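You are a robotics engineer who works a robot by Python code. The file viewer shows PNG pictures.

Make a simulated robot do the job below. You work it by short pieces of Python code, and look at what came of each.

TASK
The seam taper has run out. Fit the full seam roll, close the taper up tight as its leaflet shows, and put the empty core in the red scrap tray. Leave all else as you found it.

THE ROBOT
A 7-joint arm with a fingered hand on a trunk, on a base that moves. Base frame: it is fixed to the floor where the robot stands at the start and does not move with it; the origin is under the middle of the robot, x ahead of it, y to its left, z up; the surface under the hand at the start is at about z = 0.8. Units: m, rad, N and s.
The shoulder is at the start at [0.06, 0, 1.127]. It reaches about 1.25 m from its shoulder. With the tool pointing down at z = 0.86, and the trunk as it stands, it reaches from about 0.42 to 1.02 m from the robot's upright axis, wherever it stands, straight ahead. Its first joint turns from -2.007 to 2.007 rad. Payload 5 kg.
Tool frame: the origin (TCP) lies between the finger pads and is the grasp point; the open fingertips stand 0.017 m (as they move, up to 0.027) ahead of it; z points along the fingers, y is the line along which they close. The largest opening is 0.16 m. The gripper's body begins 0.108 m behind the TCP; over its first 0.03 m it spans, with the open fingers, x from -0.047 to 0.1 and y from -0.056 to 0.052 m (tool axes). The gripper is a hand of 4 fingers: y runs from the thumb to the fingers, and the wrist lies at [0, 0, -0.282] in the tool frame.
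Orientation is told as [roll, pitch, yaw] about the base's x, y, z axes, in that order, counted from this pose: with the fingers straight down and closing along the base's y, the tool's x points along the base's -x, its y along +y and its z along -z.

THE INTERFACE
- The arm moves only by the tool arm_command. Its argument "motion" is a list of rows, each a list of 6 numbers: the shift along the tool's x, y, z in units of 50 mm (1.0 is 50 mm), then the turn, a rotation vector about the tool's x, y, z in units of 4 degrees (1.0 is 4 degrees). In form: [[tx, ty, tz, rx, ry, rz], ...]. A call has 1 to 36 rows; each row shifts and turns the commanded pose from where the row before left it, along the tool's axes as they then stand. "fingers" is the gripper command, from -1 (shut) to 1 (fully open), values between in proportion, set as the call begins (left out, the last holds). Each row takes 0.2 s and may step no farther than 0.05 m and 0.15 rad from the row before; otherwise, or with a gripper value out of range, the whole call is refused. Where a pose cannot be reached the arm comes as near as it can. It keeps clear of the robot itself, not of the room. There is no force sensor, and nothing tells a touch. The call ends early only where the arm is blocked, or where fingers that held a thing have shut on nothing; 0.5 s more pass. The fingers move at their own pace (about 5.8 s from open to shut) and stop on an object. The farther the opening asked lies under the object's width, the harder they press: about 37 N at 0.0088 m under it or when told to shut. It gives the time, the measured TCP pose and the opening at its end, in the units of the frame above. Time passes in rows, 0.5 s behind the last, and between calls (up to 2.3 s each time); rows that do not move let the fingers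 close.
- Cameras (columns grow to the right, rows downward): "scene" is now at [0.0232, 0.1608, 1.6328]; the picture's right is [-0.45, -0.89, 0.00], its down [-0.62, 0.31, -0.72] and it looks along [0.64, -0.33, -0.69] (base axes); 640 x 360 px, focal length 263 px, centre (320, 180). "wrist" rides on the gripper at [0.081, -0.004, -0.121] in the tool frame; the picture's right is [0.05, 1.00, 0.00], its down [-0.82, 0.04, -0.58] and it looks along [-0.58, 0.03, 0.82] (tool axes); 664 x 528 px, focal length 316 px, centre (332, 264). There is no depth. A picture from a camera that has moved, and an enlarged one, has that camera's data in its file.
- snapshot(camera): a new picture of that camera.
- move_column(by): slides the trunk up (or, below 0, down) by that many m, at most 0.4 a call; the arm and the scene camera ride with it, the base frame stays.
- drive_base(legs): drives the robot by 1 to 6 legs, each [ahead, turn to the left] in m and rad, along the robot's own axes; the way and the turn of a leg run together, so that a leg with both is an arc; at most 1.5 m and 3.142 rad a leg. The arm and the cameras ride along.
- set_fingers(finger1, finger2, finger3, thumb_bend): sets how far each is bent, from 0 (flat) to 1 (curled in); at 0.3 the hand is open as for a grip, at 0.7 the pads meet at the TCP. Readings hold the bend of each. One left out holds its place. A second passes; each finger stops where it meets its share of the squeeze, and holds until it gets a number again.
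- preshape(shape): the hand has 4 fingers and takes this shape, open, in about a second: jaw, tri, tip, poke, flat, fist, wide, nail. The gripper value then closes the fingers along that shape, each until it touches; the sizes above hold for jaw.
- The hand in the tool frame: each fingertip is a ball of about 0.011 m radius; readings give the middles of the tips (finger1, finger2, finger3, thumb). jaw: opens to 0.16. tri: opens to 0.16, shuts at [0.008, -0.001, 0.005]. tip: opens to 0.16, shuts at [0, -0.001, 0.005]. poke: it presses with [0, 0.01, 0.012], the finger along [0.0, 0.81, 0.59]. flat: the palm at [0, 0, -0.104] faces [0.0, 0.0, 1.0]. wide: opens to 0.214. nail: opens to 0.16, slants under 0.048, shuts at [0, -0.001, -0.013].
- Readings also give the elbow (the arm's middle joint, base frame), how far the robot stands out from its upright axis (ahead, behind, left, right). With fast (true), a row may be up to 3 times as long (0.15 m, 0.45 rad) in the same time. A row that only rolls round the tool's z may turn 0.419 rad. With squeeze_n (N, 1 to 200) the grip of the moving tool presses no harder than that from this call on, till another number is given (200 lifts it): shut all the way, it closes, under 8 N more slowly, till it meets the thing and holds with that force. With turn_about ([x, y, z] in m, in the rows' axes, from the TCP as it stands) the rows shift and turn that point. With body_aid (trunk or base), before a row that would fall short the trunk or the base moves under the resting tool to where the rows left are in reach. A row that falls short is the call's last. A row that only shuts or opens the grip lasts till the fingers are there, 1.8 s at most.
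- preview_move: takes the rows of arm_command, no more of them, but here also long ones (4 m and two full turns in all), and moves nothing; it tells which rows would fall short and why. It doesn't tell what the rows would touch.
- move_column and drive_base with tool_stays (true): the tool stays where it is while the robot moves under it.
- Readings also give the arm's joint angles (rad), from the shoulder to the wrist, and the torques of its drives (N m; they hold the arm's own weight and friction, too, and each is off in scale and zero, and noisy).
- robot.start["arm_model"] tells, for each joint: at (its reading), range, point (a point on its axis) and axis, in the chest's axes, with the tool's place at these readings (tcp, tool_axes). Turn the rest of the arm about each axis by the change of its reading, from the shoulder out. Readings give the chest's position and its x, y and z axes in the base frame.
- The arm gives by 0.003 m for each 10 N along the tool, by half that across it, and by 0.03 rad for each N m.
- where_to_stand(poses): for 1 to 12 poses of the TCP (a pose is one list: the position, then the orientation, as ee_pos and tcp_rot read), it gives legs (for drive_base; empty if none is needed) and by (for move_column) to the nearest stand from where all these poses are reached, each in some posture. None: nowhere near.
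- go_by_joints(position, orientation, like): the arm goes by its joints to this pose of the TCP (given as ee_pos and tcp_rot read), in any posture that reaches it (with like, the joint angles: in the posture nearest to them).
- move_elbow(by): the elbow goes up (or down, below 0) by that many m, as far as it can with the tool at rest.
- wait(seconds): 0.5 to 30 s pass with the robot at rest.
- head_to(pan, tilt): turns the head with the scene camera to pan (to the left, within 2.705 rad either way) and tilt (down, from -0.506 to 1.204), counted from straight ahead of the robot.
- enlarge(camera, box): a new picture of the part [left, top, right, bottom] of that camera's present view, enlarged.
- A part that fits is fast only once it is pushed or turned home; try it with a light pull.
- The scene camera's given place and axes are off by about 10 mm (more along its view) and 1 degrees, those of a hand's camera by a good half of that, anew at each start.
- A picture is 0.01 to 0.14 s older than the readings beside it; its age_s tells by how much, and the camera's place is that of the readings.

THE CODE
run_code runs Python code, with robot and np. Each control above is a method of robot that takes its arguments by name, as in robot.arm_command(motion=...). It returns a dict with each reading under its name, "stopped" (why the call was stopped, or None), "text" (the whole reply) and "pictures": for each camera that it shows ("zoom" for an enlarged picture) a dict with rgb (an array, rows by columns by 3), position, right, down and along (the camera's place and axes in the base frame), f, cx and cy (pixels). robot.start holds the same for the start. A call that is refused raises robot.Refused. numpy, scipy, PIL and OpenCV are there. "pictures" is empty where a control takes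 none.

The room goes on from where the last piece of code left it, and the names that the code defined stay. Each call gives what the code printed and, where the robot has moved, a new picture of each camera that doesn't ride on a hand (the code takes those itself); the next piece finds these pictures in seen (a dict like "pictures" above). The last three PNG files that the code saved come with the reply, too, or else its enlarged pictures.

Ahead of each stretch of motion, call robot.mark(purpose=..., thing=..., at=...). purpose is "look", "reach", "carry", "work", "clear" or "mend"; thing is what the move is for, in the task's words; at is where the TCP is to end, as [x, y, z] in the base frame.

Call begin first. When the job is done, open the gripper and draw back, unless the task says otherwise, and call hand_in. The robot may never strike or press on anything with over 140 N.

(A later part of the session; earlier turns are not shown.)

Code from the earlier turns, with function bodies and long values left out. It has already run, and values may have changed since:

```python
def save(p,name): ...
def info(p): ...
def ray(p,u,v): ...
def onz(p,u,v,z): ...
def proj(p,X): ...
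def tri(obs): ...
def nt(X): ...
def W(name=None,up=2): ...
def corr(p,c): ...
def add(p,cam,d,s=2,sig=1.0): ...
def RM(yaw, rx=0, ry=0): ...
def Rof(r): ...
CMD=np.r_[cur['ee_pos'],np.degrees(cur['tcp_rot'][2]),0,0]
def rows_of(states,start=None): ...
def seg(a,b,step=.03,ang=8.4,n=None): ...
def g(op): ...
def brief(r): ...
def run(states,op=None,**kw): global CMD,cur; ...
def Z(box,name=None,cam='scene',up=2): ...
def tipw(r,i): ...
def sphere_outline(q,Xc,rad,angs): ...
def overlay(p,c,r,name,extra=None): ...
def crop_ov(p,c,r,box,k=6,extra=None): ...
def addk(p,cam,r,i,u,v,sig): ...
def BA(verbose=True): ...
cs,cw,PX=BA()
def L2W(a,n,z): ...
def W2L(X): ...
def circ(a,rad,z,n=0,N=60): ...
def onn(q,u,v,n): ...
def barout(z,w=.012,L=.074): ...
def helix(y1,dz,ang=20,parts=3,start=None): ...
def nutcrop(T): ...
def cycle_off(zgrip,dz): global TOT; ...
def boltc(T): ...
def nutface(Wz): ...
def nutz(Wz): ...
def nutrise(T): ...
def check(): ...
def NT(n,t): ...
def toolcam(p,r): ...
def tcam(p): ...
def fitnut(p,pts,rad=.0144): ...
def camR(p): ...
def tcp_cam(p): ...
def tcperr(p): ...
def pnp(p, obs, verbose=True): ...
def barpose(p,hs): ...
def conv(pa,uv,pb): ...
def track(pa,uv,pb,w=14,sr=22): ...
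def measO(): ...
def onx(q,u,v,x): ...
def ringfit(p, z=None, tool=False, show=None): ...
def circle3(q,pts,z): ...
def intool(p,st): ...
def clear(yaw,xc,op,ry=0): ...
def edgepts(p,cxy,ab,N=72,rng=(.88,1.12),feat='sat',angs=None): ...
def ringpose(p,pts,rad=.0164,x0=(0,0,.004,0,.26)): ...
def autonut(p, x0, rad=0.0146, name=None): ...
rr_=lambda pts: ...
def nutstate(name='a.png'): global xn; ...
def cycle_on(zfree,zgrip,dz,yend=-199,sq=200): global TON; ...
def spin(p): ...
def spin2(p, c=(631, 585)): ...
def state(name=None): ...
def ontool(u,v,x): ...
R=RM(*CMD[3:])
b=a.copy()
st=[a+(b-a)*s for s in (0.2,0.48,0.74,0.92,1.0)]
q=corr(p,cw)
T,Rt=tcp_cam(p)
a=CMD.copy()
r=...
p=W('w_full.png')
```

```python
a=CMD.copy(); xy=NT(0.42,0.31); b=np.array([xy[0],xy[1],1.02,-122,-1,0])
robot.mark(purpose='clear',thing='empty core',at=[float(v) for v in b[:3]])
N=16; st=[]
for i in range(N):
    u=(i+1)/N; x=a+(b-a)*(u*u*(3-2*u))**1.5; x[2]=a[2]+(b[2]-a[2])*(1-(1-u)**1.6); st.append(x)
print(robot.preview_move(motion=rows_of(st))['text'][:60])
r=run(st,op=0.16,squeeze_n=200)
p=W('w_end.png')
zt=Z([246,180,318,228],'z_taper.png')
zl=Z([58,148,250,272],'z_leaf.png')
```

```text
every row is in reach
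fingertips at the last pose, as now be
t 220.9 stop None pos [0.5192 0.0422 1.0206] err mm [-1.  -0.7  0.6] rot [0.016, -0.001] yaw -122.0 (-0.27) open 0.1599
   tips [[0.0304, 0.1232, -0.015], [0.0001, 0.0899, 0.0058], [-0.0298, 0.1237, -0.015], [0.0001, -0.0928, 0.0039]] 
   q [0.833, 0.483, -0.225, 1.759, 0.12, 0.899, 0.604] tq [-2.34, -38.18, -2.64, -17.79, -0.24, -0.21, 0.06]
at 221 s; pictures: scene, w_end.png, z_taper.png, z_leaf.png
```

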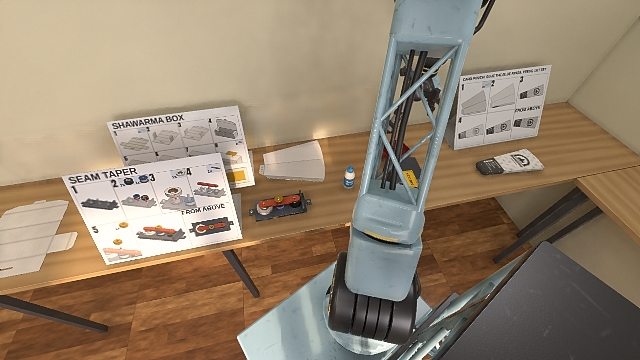

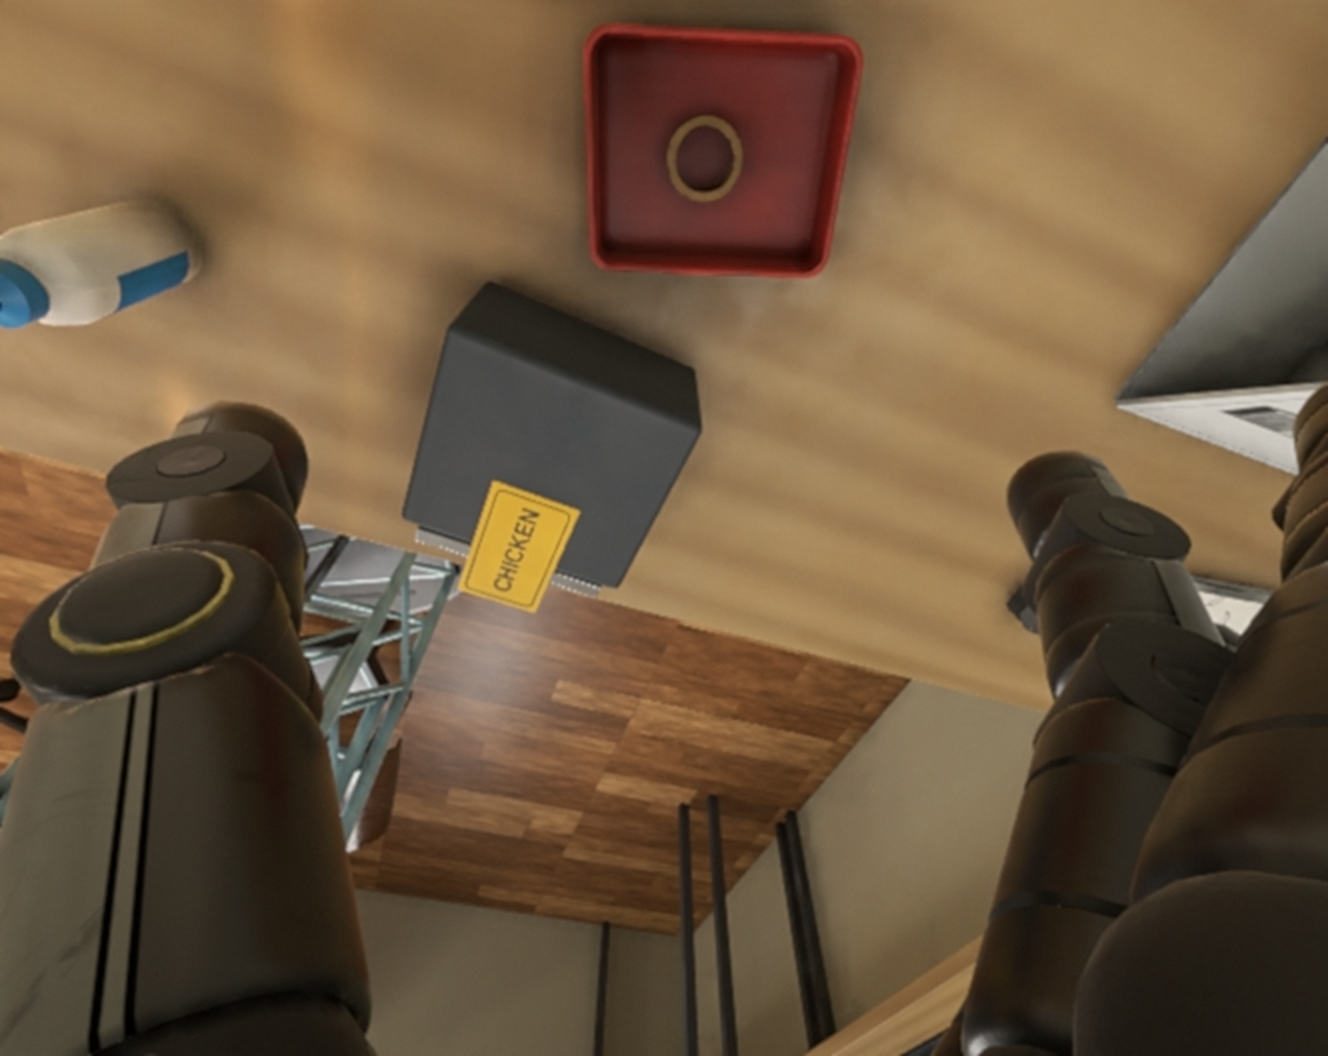

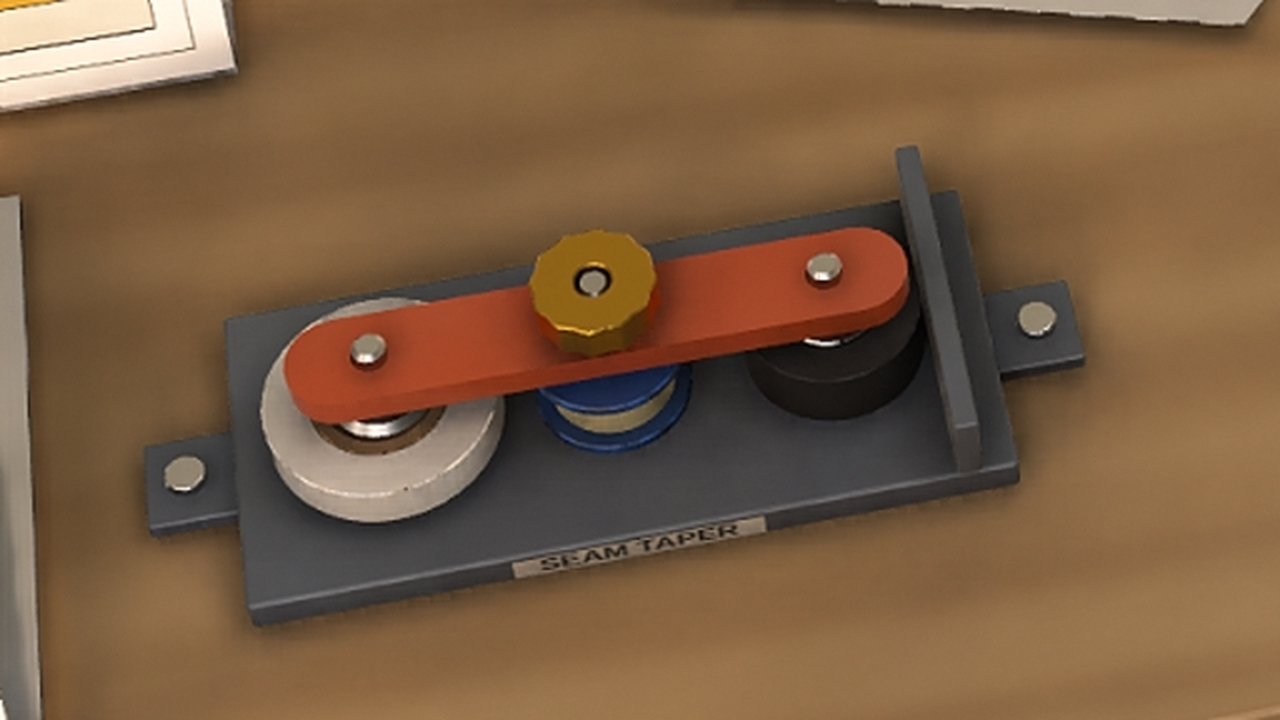

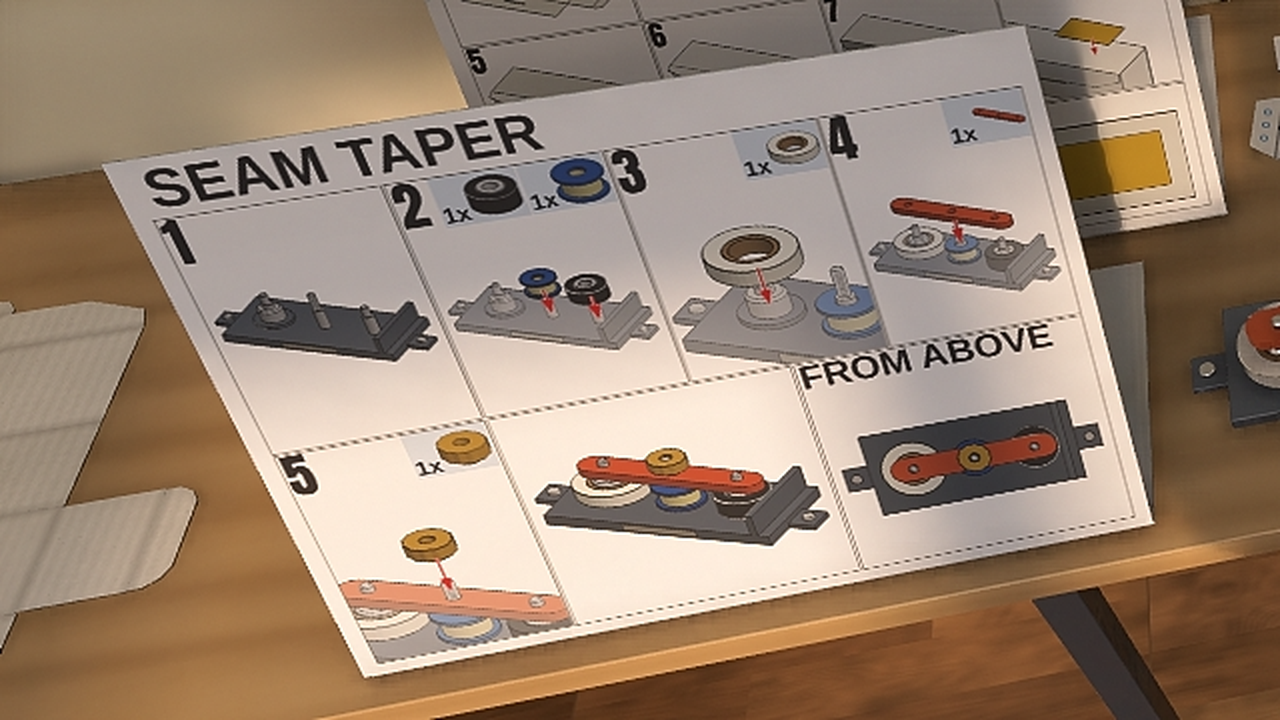

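Request:
hand_in()

```text
Handed in.
```

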